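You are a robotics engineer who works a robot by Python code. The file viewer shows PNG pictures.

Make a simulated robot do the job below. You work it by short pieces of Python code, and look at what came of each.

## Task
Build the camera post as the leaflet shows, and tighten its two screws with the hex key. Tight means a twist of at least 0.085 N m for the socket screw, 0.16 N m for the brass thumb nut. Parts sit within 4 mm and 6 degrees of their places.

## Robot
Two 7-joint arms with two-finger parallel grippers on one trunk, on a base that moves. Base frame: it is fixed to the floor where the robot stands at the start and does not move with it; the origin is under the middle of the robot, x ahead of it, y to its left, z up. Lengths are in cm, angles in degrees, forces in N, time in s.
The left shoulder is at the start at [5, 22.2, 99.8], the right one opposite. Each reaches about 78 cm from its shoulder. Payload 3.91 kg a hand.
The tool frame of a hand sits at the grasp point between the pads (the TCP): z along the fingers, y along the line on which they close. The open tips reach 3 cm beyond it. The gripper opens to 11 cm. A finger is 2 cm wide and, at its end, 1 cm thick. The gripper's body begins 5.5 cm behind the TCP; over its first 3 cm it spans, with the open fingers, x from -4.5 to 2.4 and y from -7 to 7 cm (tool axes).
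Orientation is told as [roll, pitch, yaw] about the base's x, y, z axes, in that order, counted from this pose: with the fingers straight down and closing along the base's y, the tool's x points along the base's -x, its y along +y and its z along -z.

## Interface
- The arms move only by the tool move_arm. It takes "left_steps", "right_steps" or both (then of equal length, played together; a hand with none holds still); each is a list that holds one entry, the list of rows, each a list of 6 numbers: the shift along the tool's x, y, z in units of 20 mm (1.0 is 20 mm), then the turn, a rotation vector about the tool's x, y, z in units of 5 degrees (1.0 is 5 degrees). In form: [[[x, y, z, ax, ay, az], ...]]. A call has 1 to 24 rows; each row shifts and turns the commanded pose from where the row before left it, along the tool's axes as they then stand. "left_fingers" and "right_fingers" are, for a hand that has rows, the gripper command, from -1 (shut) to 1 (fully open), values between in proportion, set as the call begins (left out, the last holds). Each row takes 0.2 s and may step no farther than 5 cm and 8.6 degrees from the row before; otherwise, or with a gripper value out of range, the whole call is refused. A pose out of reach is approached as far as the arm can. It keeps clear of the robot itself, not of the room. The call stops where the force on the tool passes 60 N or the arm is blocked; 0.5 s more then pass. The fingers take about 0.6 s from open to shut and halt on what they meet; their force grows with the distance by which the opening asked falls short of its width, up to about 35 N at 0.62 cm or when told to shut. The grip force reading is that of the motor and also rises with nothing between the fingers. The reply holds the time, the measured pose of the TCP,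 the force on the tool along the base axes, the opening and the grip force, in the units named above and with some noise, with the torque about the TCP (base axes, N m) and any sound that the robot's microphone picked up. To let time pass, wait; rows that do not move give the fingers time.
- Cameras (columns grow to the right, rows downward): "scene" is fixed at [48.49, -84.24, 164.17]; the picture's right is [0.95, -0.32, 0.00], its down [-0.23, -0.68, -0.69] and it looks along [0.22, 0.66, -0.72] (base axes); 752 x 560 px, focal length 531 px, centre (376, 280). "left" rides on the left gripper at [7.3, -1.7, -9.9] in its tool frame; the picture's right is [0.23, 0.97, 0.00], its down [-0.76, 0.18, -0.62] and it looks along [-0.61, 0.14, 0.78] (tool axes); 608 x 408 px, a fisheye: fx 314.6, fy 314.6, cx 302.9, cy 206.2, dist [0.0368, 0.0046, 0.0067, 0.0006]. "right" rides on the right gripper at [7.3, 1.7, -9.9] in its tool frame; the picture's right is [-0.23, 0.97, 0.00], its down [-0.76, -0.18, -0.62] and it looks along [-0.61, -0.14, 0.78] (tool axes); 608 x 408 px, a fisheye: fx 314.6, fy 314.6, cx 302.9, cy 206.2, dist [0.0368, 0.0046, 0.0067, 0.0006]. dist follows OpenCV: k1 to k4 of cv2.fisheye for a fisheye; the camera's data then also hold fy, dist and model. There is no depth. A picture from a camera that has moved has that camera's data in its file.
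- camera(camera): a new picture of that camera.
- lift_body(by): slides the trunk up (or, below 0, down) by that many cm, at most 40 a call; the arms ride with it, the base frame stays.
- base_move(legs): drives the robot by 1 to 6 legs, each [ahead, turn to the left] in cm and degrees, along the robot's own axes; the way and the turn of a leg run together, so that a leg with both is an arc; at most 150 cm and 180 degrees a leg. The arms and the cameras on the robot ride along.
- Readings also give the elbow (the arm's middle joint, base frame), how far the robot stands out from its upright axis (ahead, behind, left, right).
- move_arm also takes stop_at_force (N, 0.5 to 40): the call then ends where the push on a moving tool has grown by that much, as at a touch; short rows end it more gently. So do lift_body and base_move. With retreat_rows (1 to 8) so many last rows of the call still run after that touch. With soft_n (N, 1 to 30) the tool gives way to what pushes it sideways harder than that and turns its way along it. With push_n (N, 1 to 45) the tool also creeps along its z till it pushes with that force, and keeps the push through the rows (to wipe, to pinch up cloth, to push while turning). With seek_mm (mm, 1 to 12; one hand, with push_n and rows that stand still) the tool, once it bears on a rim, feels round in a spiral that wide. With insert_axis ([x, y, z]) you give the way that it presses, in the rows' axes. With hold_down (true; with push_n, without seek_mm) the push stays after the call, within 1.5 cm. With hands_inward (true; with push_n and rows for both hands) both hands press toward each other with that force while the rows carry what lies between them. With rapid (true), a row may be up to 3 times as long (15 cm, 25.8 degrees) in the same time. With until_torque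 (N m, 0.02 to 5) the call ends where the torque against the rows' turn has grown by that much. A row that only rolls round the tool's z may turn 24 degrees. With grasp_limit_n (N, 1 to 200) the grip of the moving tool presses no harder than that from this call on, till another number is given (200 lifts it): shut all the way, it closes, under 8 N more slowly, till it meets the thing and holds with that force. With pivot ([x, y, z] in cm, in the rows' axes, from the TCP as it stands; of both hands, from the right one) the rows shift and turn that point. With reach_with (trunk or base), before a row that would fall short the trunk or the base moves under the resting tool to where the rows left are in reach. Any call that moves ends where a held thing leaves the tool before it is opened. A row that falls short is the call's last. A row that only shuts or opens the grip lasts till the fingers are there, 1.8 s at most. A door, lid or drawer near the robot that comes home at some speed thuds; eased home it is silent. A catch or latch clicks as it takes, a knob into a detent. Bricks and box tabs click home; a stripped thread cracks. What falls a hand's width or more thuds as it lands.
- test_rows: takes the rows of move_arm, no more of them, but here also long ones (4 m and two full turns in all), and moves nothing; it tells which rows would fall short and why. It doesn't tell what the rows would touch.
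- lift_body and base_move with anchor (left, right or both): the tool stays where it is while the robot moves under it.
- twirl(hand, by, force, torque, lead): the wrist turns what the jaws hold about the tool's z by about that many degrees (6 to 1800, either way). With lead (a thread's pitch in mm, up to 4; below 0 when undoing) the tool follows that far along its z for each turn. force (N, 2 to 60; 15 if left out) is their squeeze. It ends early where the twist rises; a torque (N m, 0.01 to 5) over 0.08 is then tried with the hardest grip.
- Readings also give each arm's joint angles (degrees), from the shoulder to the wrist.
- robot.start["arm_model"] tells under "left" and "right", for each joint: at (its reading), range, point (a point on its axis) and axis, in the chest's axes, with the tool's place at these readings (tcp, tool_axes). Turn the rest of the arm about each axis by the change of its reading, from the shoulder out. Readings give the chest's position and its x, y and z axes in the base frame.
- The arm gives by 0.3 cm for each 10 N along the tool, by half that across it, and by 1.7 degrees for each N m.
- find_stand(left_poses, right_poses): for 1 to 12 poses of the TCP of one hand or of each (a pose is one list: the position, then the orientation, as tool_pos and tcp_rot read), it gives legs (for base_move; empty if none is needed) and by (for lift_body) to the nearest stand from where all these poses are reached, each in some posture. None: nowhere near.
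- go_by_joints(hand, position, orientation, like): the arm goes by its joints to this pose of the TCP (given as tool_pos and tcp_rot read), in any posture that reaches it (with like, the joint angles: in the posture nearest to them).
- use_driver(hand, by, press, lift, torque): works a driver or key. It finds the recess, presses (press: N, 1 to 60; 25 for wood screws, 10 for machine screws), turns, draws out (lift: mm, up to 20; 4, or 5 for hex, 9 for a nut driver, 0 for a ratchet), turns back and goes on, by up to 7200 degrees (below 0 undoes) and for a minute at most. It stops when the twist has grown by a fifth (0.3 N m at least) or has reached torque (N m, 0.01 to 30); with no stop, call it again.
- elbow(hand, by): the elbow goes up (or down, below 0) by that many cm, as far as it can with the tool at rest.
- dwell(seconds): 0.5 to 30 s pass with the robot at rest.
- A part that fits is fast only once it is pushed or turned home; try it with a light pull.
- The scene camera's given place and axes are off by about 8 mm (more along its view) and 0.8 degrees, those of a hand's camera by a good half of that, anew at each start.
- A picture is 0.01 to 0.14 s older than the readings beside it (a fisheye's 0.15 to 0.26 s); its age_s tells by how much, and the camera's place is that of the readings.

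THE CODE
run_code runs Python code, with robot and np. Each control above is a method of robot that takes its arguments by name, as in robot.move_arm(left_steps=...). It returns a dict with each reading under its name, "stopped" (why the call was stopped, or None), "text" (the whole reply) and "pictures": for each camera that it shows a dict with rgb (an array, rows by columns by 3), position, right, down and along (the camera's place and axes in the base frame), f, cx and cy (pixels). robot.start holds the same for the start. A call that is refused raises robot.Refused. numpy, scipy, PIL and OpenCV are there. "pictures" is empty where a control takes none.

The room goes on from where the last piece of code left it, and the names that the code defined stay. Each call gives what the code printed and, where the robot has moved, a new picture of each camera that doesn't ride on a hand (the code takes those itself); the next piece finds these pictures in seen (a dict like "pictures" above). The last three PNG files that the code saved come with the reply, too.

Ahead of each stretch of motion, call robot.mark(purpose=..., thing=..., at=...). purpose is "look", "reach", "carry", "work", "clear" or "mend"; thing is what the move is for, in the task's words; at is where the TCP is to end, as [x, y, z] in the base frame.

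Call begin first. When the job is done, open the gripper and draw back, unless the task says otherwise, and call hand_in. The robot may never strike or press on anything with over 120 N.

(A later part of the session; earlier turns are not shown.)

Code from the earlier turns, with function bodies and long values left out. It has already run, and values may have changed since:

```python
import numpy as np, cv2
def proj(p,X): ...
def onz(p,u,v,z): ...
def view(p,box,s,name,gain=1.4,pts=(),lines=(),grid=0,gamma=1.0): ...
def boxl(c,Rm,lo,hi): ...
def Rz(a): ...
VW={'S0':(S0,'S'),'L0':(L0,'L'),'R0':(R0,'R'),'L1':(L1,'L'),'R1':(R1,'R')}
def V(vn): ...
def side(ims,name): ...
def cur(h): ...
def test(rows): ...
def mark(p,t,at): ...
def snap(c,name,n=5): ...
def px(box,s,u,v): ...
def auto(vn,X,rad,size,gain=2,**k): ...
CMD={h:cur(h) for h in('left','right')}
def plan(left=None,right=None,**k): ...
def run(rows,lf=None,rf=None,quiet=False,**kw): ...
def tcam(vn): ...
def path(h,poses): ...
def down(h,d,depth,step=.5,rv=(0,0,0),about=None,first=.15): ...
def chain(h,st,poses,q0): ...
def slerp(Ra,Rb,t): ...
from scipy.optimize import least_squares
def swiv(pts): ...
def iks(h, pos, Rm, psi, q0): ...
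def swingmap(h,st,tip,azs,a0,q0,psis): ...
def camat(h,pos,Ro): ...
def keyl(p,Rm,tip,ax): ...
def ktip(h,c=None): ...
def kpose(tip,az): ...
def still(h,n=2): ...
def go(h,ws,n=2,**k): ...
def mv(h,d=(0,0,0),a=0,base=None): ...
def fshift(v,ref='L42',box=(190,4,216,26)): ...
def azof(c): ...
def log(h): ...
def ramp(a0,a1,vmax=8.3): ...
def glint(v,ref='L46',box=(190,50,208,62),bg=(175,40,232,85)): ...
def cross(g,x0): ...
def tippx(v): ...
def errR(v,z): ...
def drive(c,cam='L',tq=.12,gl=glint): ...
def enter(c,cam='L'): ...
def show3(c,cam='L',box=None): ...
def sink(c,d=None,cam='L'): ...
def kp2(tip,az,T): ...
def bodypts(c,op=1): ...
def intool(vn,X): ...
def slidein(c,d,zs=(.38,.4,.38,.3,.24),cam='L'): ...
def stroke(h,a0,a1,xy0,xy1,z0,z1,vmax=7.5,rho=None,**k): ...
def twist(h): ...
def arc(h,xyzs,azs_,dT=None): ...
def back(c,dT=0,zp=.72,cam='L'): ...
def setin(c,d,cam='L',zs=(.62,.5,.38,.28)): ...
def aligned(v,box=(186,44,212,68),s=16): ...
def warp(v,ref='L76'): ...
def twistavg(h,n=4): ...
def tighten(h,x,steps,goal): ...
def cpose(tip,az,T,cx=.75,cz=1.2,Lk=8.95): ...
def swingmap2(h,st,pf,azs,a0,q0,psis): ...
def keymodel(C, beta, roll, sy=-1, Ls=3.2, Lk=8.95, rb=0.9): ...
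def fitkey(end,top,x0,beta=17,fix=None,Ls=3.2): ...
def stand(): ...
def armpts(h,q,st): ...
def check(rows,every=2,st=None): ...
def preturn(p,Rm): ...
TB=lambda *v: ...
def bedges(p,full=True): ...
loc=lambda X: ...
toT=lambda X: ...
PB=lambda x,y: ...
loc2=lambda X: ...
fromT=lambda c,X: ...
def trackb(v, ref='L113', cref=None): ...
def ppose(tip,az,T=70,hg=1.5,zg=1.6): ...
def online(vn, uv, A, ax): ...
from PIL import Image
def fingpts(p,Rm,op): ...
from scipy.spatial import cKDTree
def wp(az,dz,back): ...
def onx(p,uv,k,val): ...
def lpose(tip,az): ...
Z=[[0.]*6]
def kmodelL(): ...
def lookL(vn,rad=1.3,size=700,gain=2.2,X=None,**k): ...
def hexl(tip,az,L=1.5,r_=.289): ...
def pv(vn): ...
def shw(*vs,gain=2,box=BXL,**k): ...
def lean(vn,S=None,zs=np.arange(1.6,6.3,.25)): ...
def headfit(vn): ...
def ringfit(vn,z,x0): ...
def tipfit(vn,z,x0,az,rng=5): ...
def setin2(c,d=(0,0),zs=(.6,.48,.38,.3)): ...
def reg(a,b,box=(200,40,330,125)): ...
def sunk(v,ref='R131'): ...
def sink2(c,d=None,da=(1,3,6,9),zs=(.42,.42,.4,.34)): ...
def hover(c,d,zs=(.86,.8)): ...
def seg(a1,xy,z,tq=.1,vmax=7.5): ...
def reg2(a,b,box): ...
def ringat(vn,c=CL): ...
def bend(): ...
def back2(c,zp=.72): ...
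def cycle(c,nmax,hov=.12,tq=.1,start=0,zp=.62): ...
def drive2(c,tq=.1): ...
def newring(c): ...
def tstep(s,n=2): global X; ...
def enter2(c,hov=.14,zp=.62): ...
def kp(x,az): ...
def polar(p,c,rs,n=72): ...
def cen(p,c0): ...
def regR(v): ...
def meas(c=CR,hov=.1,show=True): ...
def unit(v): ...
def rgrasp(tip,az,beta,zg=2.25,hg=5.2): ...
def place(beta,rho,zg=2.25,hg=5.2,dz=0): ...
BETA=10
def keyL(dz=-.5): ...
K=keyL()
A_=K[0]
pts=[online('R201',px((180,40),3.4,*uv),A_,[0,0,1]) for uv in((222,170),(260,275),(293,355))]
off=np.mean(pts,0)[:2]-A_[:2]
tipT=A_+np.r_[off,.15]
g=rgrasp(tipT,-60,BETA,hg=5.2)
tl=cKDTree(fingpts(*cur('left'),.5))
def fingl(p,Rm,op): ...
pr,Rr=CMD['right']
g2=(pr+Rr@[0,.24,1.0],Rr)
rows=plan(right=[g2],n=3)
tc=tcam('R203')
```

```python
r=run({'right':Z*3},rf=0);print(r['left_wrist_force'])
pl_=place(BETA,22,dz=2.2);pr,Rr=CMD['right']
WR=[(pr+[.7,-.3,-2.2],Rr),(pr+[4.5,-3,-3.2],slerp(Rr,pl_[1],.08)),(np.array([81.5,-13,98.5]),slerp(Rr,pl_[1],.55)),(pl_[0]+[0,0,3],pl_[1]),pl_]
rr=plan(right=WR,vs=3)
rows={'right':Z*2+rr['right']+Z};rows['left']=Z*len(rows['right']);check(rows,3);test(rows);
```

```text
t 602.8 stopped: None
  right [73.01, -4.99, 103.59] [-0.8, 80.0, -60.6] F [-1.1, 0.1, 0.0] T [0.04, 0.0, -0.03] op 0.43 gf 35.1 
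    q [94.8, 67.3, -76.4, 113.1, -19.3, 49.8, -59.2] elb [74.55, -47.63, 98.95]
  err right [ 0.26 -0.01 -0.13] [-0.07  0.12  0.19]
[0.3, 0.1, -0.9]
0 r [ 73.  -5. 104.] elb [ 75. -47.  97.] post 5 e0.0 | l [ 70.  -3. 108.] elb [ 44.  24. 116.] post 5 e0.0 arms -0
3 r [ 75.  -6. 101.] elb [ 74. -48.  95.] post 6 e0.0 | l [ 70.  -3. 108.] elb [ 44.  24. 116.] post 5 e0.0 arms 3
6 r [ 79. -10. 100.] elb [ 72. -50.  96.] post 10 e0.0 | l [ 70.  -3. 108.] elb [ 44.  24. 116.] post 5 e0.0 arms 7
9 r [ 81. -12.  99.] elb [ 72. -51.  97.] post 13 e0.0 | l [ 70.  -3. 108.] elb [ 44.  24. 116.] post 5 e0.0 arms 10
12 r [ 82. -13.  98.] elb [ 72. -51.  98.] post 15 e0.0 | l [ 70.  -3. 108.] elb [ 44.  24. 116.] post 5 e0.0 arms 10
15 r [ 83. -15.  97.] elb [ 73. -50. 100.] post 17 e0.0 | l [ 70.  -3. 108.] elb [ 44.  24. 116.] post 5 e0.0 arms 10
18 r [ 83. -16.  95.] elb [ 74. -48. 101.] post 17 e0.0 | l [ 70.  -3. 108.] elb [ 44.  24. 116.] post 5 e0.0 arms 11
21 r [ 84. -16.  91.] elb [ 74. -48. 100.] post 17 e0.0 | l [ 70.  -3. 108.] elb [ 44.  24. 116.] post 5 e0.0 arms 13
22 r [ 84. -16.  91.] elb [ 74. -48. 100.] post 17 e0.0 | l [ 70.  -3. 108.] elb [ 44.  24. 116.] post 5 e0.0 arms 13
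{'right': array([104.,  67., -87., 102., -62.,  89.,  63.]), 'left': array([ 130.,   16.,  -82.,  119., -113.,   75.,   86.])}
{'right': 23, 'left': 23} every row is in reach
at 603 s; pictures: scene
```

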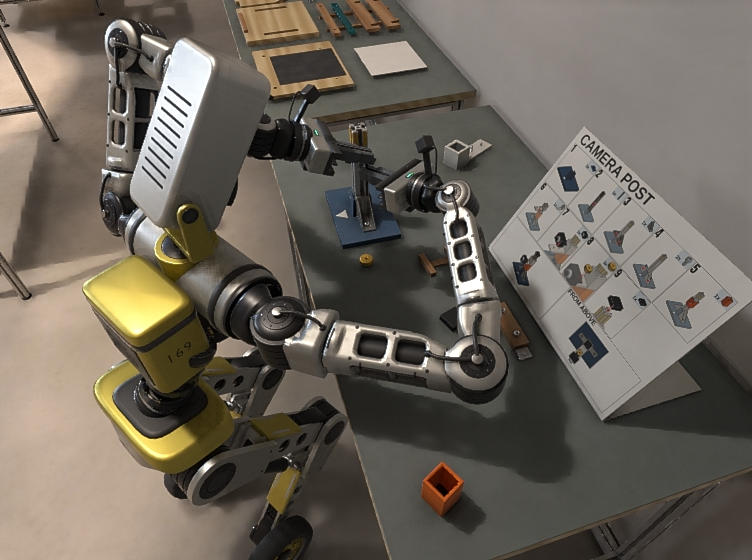

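```python
mark('carry','hex key',place(BETA,22)[0])
r=run(rows,lf=2.6)
snap('R','R204',6);snap('L','L132',4);tc=tcam('R204')
KM=keymodel([3.69,0,1.6],10,-30,Ls=3.3);pr,Rr=cur('right');Kb=KM@Rr.T+pr;print(np.round(Kb[[0,1,-1]],2))
side([view(V('R204'),(150,20,430,300),3.2,None,1.5,lines=[Kb],grid=20),auto('L132',[82.5,-15,87],8,896,gain=1.5,lines=[Kb],say=True)],'a.png')
```

```text
t 607.9 stopped: None
  right [83.94, -16.56, 90.37] [-22.3, -9.6, -173.1] F [0.1, -0.4, -0.7] T [-0.02, 0.0, -0.01] op 0.42 gf 35.2 
    q [113.3, 66.9, -99.2, 101.3, -59.2, 85.9, 60.3] elb [73.41, -47.96, 102.31]
  left [70.02, -3.35, 107.79] [-0.7, 65.4, -180.0] F [0.8, 0.2, -0.1] T [-0.06, -0.01, -0.02] op 2.65 gf 0.0 
    q [151.5, 14.9, -101.9, 118.9, -104.7, 54.6, 94.6] elb [36.96, 19.82, 123.03]
  err right [ 0.36 -0.12 -0.24] [-0.05  0.33  0.02]
  err left [ 0.04 -0.15 -0.18] [ 0.04 -0.1   0.09]
[[ 78.3  -16.04  88.35]
 [ 86.34 -15.6   88.3 ]
 [ 87.05 -12.29  87.83]]
L132 (305, 144) 6.788
at 608 s; pictures: scene, a.png
```

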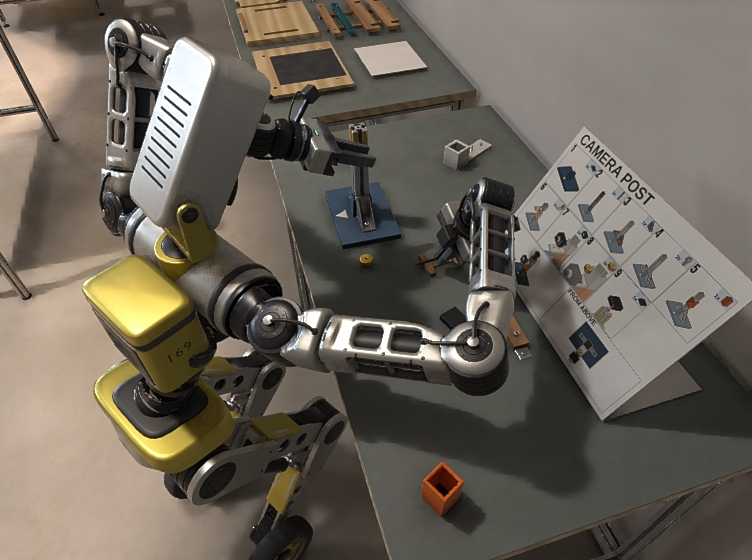

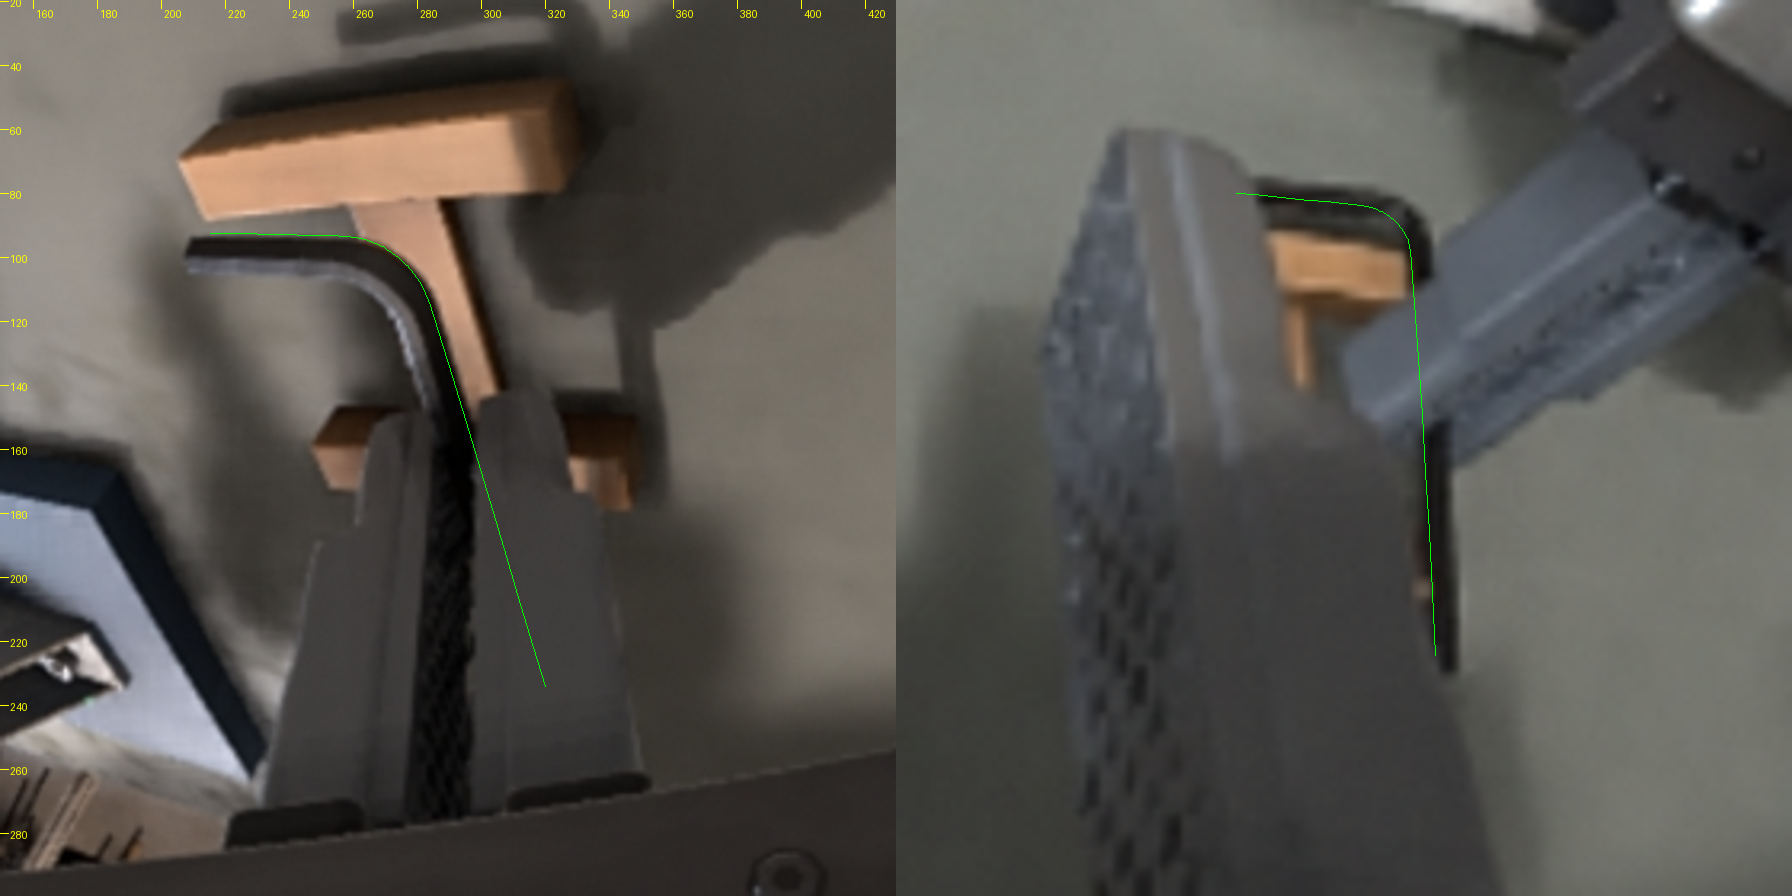

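```python
p=V('R204');bar=np.array([onz(p,*px((150,20),3.2,*uv),86.11) for uv in((178,160),(205,220),(565,188),(556,113))]);print(bar,bar.mean(0))
nb=np.array([onz(p,*px((150,20),3.2,*uv),86.11) for uv in((312,447),(330,488),(632,510),(628,462))]);print(nb.mean(0))
def dseg(pc,K,uv):
    Q=proj(pc,np.vstack([np.linspace(K[i],K[i+1],60) for i in range(len(K)-1)]));return np.linalg.norm(Q-uv,axis=1).min()
pL_=V('L132')
def res(x):
    K=keymodel([x[0],0,x[1]],x[2],x[3],Ls=x[4]);Kb=K@Rr.T+pr;sh=x[5:8]
    return np.r_[proj(tc,K[-1])-px((150,20),3.2,188,255),[dseg(tc,K,px((150,20),3.2,*u)) for u in((300,257),(400,305),(428,380))],
      (proj(pL_,Kb[0]+sh)-px((305,144),6.788,1448-896,662)),[dseg(pL_,Kb+sh,px((305,144),6.788,*u)) for u in((1320-896,195),(1437-896,450),(1418-896,250))],sh/.15,(x[2]-10)/1.5,(x[3]+30)/3,(x[4]-3.4)/.15]
s=least_squares(res,[3.6,1.4,10,-30,3.3,0,0,0]);print(s.x,np.round(s.fun,1))
KM=keymodel([s.x[0],0,s.x[1]],*s.x[2:4],Ls=s.x[4]);Kb=KM@Rr.T+pr;print(np.round(Kb[[0,1,-2,-1]],2))
P=fingpts(pr,Rr,.45);print('lowest finger point',P[P[:,2].argmin()],'open',fingpts(pr,Rr,1.0)[:,2].min())
```

```text
[[ 87.35 -10.67  86.11]
 [ 86.24 -10.75  86.11]
 [ 86.76 -16.74  86.11]
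 [ 87.84 -16.76  86.11]] [ 87.05 -13.73  86.11]
[ 81.06 -14.19  86.11]
[  3.77   1.06  10.57 -30.     3.39  -0.23   0.06  -0.14] [-0.1 -0.2  0.5  1.2  1.8 -0.2 -1.3  0.2  0.   0.9 -1.5  0.4 -0.9  0.4  0.  -0.1]
[[ 78.48 -16.19  88.75]
 [ 86.52 -15.78  88.77]
 [ 87.37 -14.84  88.65]
 [ 87.25 -12.39  88.3 ]]
lowest finger point [ 84.38 -16.5   87.01] open 86.90525850161502
at 608 s; pictures: none, as the robot has not moved
```

```python
rows=down('right',[-.27,.33,0],2.2,step=.3,first=.6)
r=run(rows,stop_at_force=3)
snap('R','R205',5);snap('L','L133',4);pr,Rr=cur('right');Kb=KM@Rr.T+pr;print(np.round(Kb[[0,1,-2,-1]],2))
side([view(V('R205'),(150,20,430,300),3.2,None,1.5,lines=[Kb],grid=20),auto('L133',[82.5,-15,87],8,896,gain=1.5,say=True)],'a.png')
```

```text
t 610.4 stopped: stopped in row 7 (right hand): the force on the tool changed by as much as was asked; the commanded pose now lies on the row's line, as far along as the tool got
  right [83.52, -16.22, 88.58] [-22.2, -9.4, -172.9] F [-0.5, -0.1, 1.6] T [0.05, -0.03, 0.01] op 0.43 gf 35.3 
    q [111.2, 67.6, -99.8, 103.4, -60.9, 83.1, 60.4] elb [73.54, -48.12, 101.57]
  err right [0. 0. 0.] [0. 0. 0.]
[[ 78.06 -15.87  86.93]
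 [ 86.1  -15.43  86.99]
 [ 86.95 -14.49  86.87]
 [ 86.82 -12.04  86.52]]
L133 (305, 144) 6.788
at 610 s; pictures: scene, a.png
```

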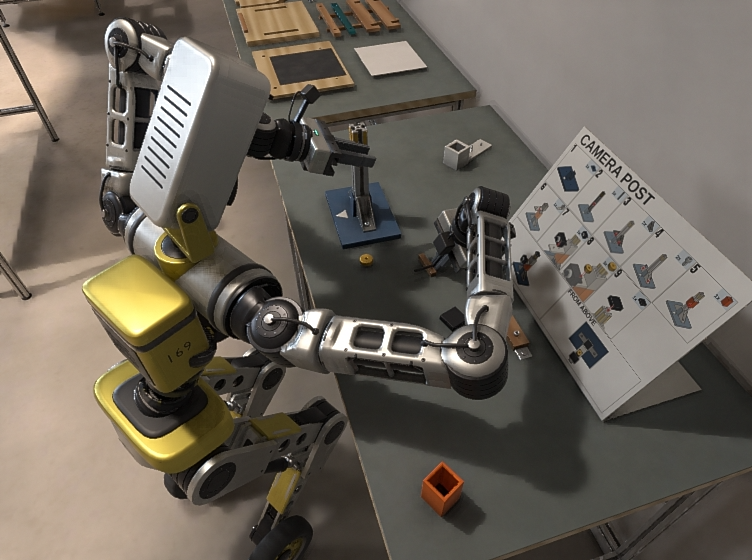

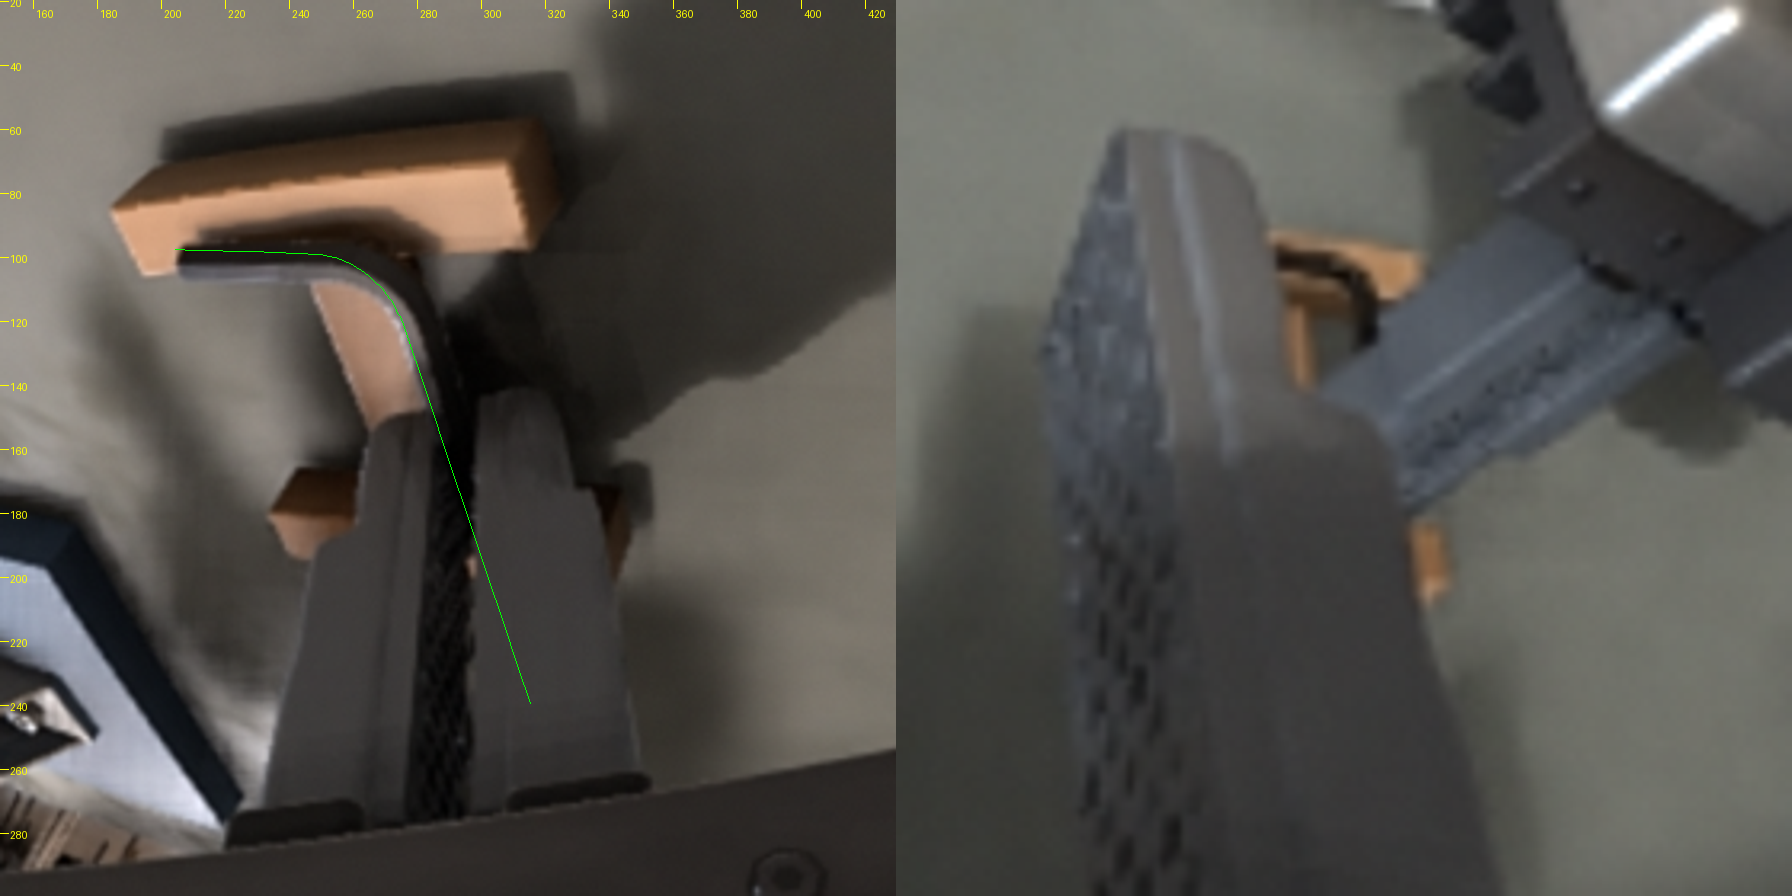

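```python
pr,Rr=CMD['right']
r=run(path('right',[(pr+[.15,0,.06],Rr),(pr+[.27,0,0],Rr),(pr+[.27,0,-.04],Rr)]),quiet=True);print(r['right_wrist_force'],r['right_tool_pos'])
pr,Rr=CMD['right'];mark('clear','hex key',pr-4*Rr[:,2])
rows={'right':Z*3+path('right',[(pr-d*Rr[:,2],Rr) for d in(.4,1.2,2.4,3.5,4)])['right']}
r=run(rows,rf=1.3)
snap('R','R206',5);snap('L','L134',4)
side([view(V('R206'),(150,20,430,300),3.2,None,1.5,grid=20),auto('L134',[82.5,-15,87],8,896,gain=1.5,say=True)],'a.png')
```

```text
[-0.3, 0.6, 1.1] [83.69, -16.43, 88.52]
t 613.3 stopped: None
  right [84.41, -17.75, 92.26] [-22.1, -9.4, -172.9] F [0.2, 0.6, -0.7] T [-0.01, -0.02, 0.02] op 1.32 gf 0.0 
    q [114.1, 67.5, -97.2, 99.2, -58.6, 89.7, 59.3] elb [73.17, -48.4, 102.21]
  err right [-0.17 -0.1   0.07] [-0.1  -0.01  0.02]
L134 (305, 144) 6.788
at 613 s; pictures: scene, a.png
```

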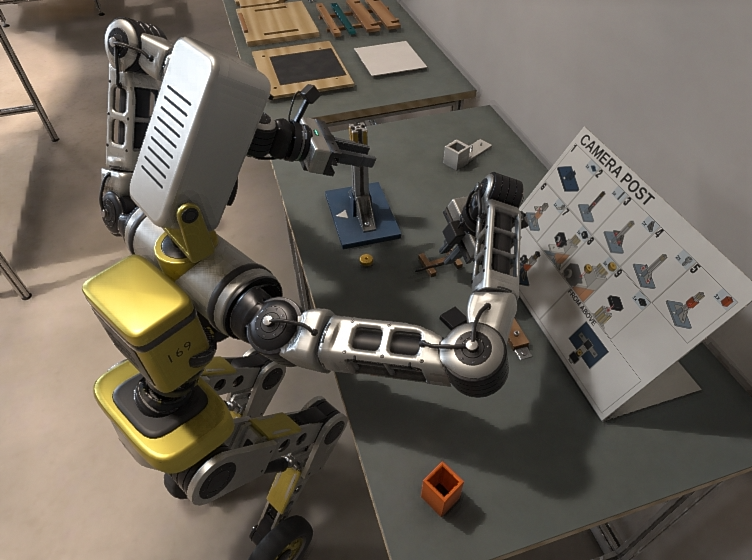

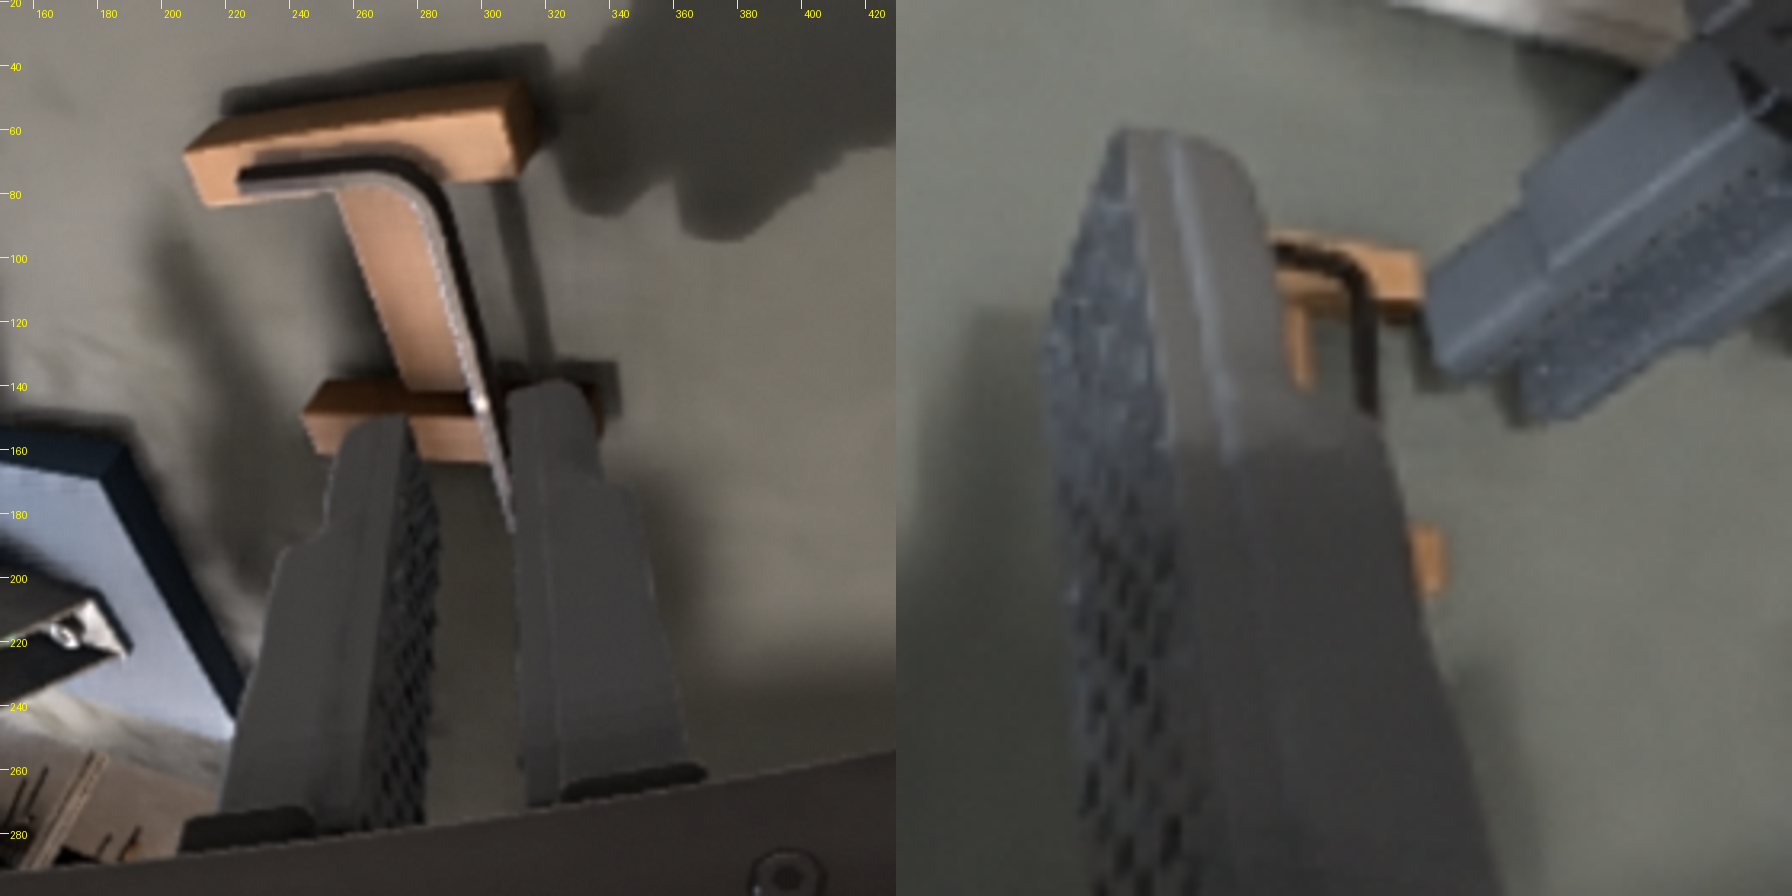

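```python
snap('S','S206',16)
def cands(X,maxd,mar=30,vmax=None):
    o=[]
    for v in VW:
        if VW[v][1]=='S':continue
        p=V(v);uv=proj(p,X);dd=np.linalg.norm(p['position']-X)
        if mar<uv[0]<608-mar and mar<uv[1]<(vmax or 250) and dd<maxd and (X-p['position'])@p['along']>0:o.append((round(dd),v))
    return sorted(o)
print('leaflet',cands(np.array([101.,-22,95]),45)[:14])
print('white',cands(np.array([101.,15,87]),42)[:20])
print('cam',cands(np.array([78.,27,87]),34)[:20])
view(V('S0'),(480,120,752,430),5,'a.png',1.4);
```

```text
leaflet [(44, 'L129')]
white [(40, 'R7'), (40, 'R9'), (41, 'R6'), (42, 'L124'), (42, 'Lb')]
cam [(28, 'L124'), (31, 'Lb')]
at 613 s; pictures: a.png
```

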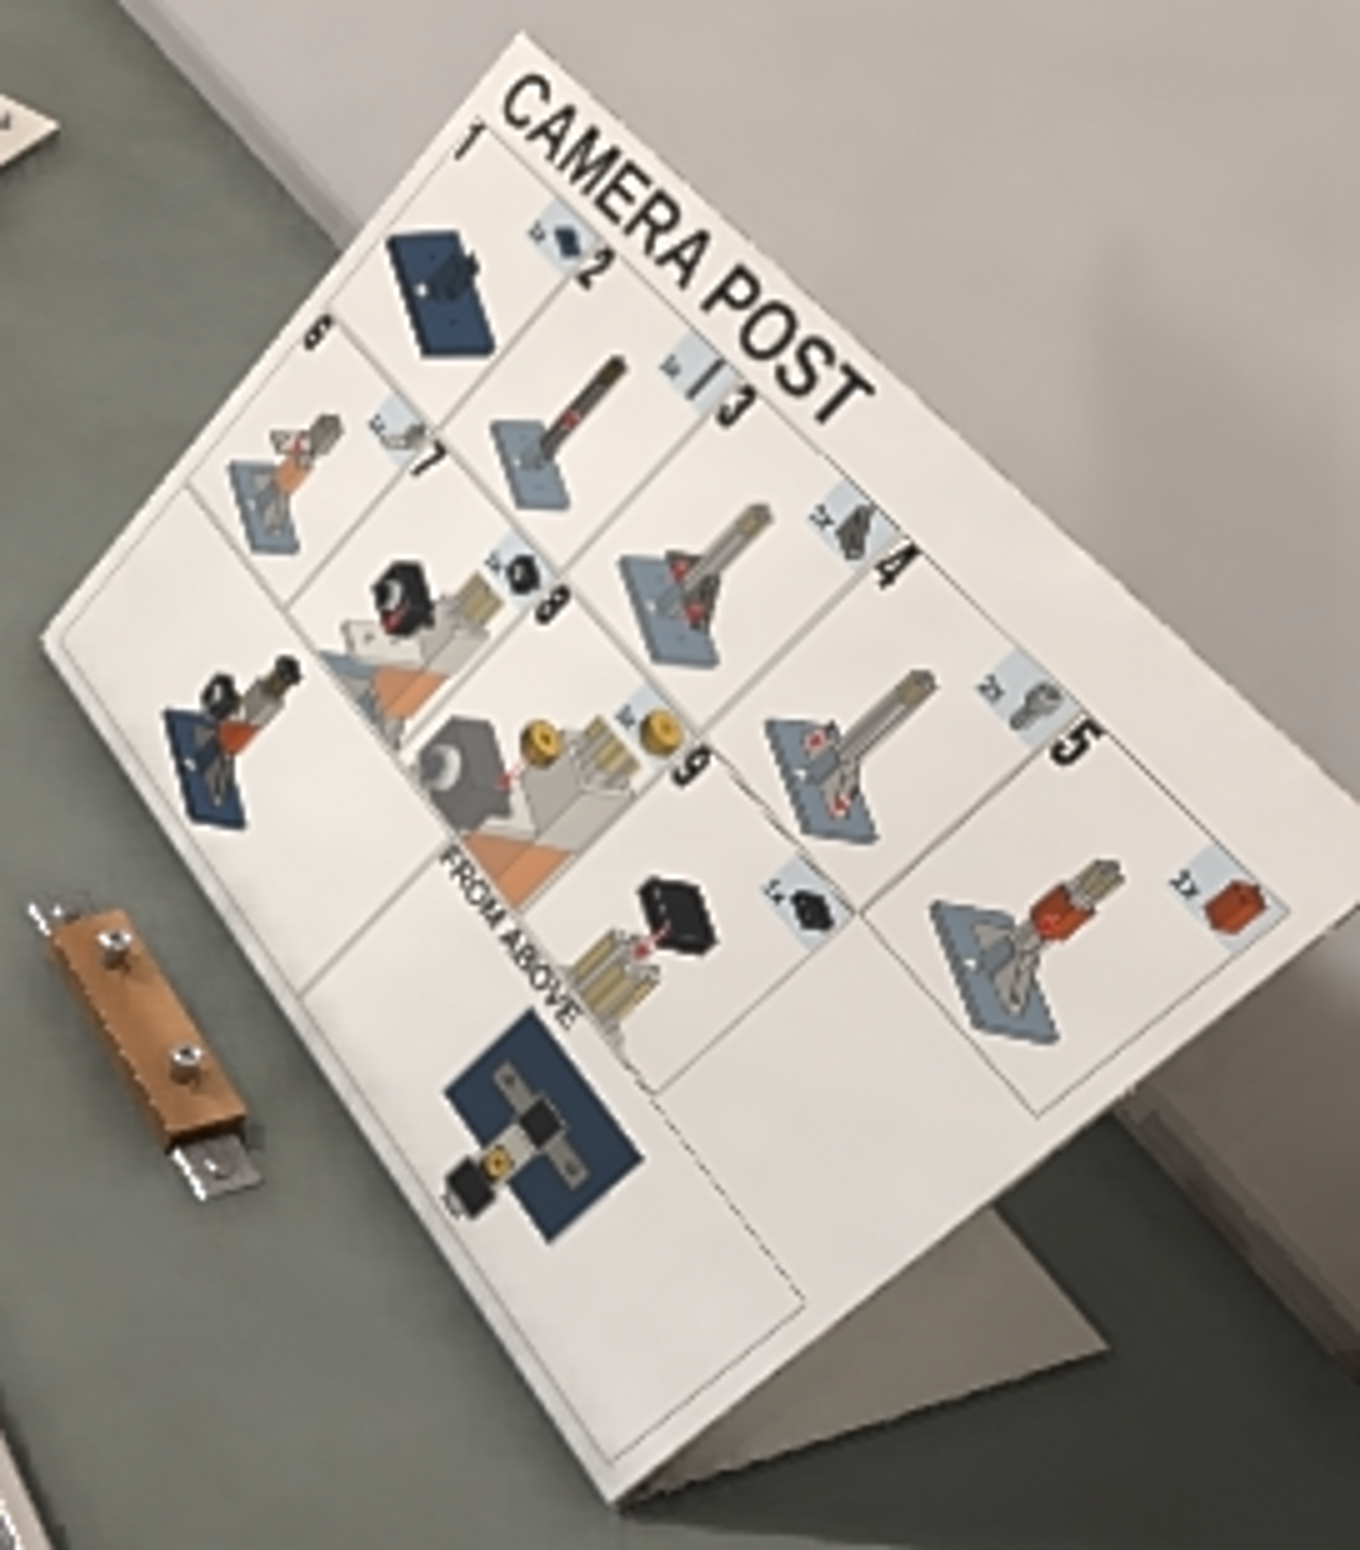

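```python
WX=np.array([103.,16.5,86.5]);print(cands(WX,56,mar=15)[:30])
vs=['S206','R7','L124','L122','L109','R109']
ims=[auto(v,WX,7.5,600,gain=1.15,say=True) for v in vs]
o=Image.new('RGB',(1800,1200))
for i,m in enumerate(ims):o.paste(m,(i%3*600,i//3*600))
o.save('a.png')
```

```text
[(42, 'R7'), (42, 'R9'), (43, 'R6'), (44, 'L124'), (44, 'L5'), (44, 'L6'), (44, 'L7'), (44, 'L8'), (44, 'L9'), (44, 'Lb'), (45, 'L2'), (45, 'L26'), (45, 'R39'), (45, 'R40'), (46, 'R5'), (46, 'R79'), (46, 'R86'), (46, 'R90'), (47, 'L25'), (47, 'R103'), (47, 'R94'), (47, 'R98'), (47, 'R99'), (48, 'L24'), (48, 'R14'), (50, 'L13'), (50, 'L14'), (50, 'L15'), (50, 'L16'), (51, 'R13')]
S206 (432, 128) 10.0
R7 (502, 17) 5.263
L124 (125, -5) 5.357
L122 (230, 95) 7.692
L109 (44, 164) 6.818
R109 (450, 175) 6.383
at 613 s; pictures: a.png
```

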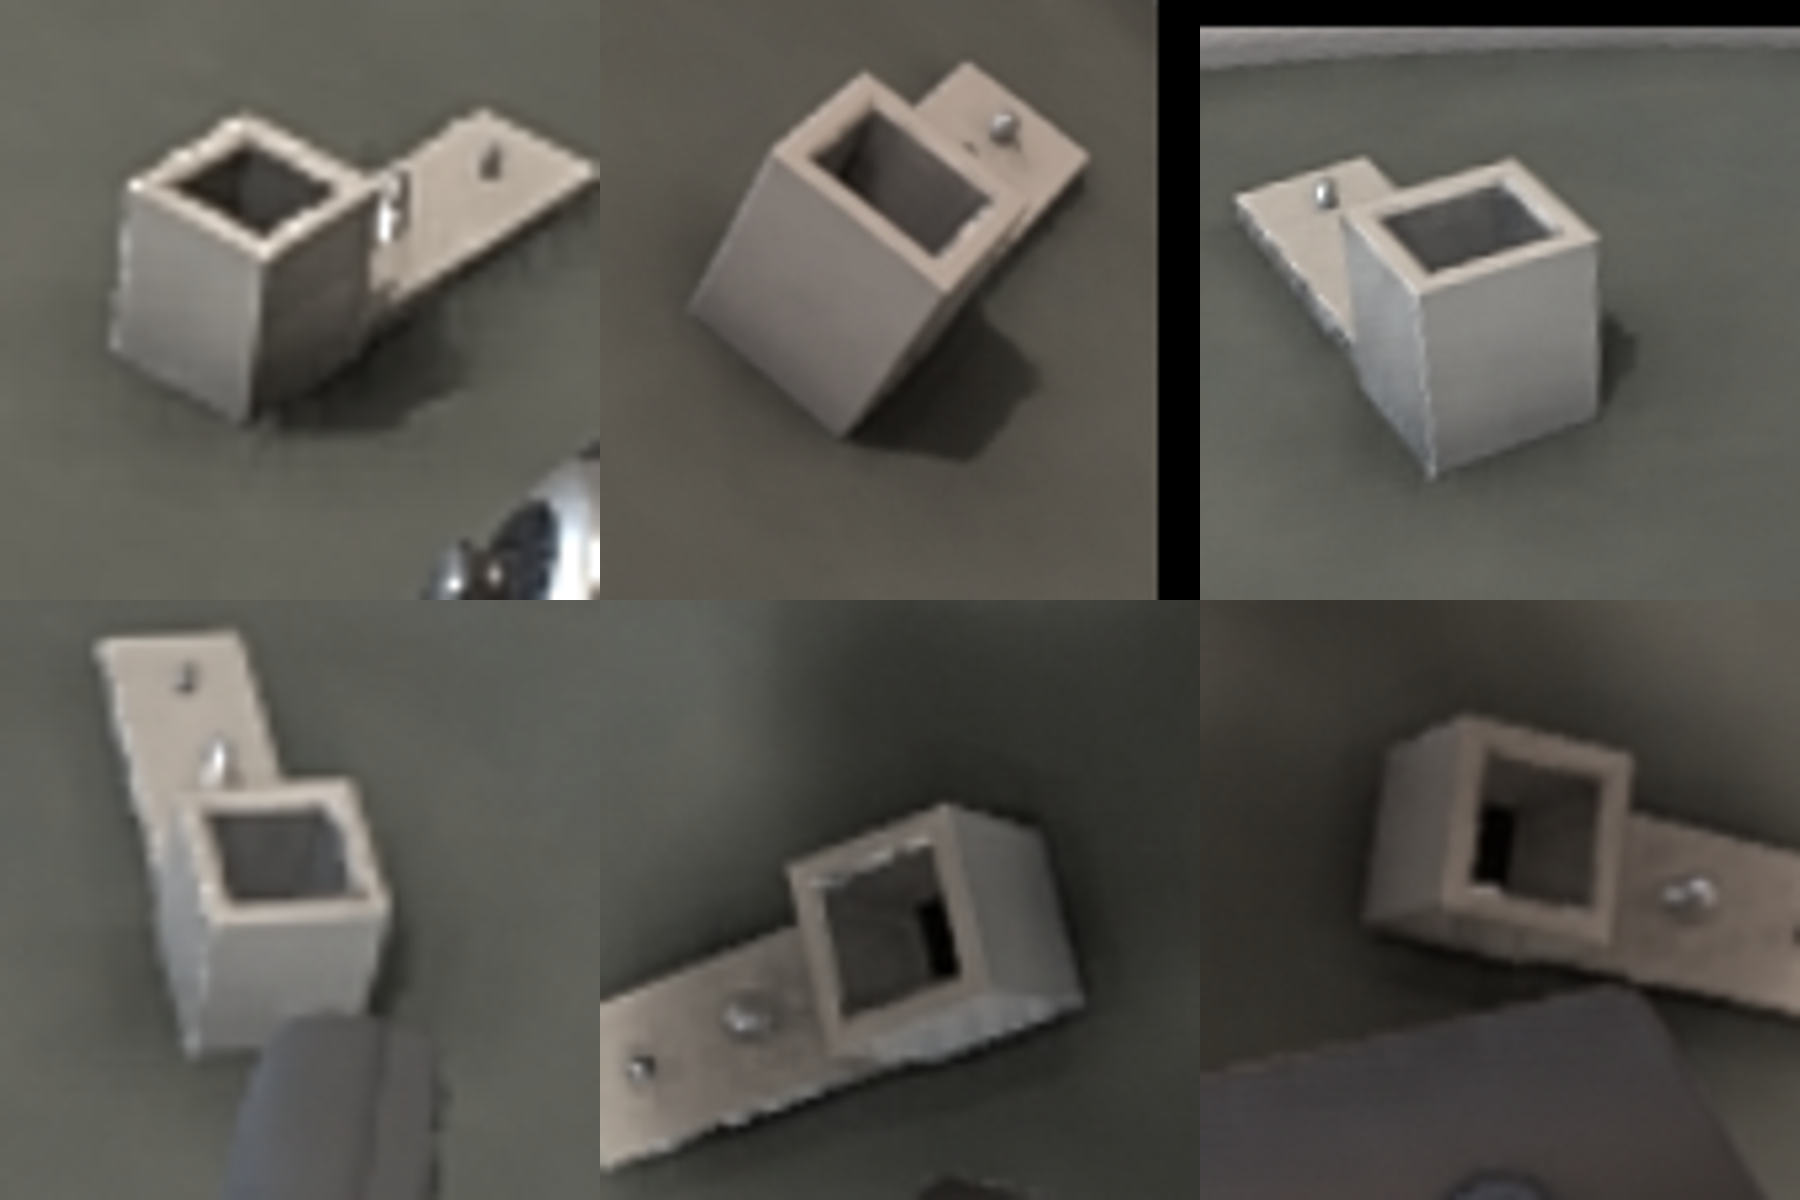

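```python
CRP={'S206':((432,128),10,(0,0)),'R7':((502,17),5.263,(600,0)),'L124':((125,-5),5.357,(1200,0)),'L122':((230,95),7.692,(0,600)),'L109':((44,164),6.818,(600,600)),'R109':((450,175),6.383,(1200,600))}
OBW={'S206':dict(t_mm=(263,262),t_mp=(130,187),t_pp=(243,113),t_pm=(380,183),b_mp=(110,348),b_mm=(245,422),e_p=(485,108),e_m=(600,168),st=(398,178),pt=(493,148)),
'R7':dict(t_mp=(775,150),t_pp=(865,70),t_pm=(1027,208),t_mm=(942,290),b_mp=(688,310),b_mm=(838,438),e_p=(968,62),e_m=(1090,155),pt=(1005,122)),
'L124':dict(t_pp=(1343,210),t_pm=(1513,160),t_mm=(1598,238),t_mp=(1422,295),b_mp=(1432,478),b_mm=(1598,412),e_p=(1237,198),e_m=(1365,158),pt=(1325,182)),
'L122':dict(t_pp=(178,792),t_pm=(352,778),t_mm=(390,912),t_mp=(212,922),b_mp=(190,1055),e_p=(97,640),e_m=(238,632),pt=(185,668),st=(220,745)),
'L109':dict(t_pm=(790,868),t_mm=(945,805),t_mp=(993,985),t_pp=(833,1050),b_mp=(1083,1000),pt=(637,1068),st=(738,1022)),
'R109':dict(t_pp=(1632,757),t_mp=(1465,715),t_mm=(1443,905),t_pm=(1613,945),b_mm=(1365,917),st=(1705,890))}
def wpts(w,hh,L,t,xs,hs,xp,hp):
    d={'st':(xs,0,hs),'pt':(xp,0,hp),'e_p':(L,w,t),'e_m':(L,-w,t)}
    for a_,sa in(('p',1),('m',-1)):
        for b_,sb in(('p',1),('m',-1)): d['t_'+a_+b_]=(sa*w,sb*w,hh);d['b_'+a_+b_]=(sa*w,sb*w,0)
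    return d
def res(x):
    D=wpts(*x[3:11]);r=[]
    for i,(v,ob) in enumerate(OBW.items()):
        o,s_,f=CRP[v];p=V(v)
        for k,uv in ob.items(): r+=list(proj(p,np.array([x[0],x[1],85.05])+Rz(x[2])@D[k])+x[11+2*i:13+2*i]-px(o,s_,uv[0]-f[0],uv[1]-f[1]))
    return np.r_[np.array(r)/.4,x[11:]/1.2]
s=least_squares(res,[101,15.5,15,2.05,4.5,10,.5,4.5,2,8,1.2]+[0]*12,loss='soft_l1');print(np.round(s.x,2),s.fun.std());WP=s.x[:11].copy()
print(np.sqrt(np.diag(np.linalg.inv(s.jac.T@s.jac)))[:11])
CX_=np.array([78.5,27,86.5]);print(cands(CX_,48,mar=15)[:24])
vs=['Lb','L124','L129','R109','R118','S0']
ims=[auto(v,CX_,5.5,600,gain=2.0,gamma=.7,say=True) for v in vs]
o=Image.new('RGB',(1800,1200))
for i,m in enumerate(ims):o.paste(m,(i%3*600,i//3*600))
o.save('a.png')
```

```text
[101.47  17.21  25.71   2.15   4.9   12.34   0.55   6.02   2.32  10.01   1.34  -0.04  -0.43  -0.61  -0.68   0.11   1.23  -0.06  -0.58   0.08  -0.46
   0.23   0.  ] 1.1538052512219634
[0.1  0.08 0.17 0.01 0.04 0.19 0.12 0.11 0.15 0.12 0.11]
[(29, 'L124'), (31, 'Lb'), (35, 'R81'), (35, 'R84'), (35, 'R88'), (35, 'R92'), (36, 'R55'), (38, 'R7'), (38, 'R79'), (38, 'R86'), (38, 'R9'), (38, 'R90'), (38, 'R99'), (39, 'L129'), (39, 'R6'), (39, 'R66'), (39, 'R68'), (39, 'R70'), (39, 'R94'), (39, 'R97'), (39, 'R98'), (40, 'R101'), (40, 'R102'), (40, 'R41')]
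Lb (88, 64) 5.263
L124 (8, 175) 4.918
L129 (50, 23) 6.522
R109 (376, 50) 9.091
R118 (348, 181) 7.895
S0 (333, 131) 13.043
at 613 s; pictures: a.png
```

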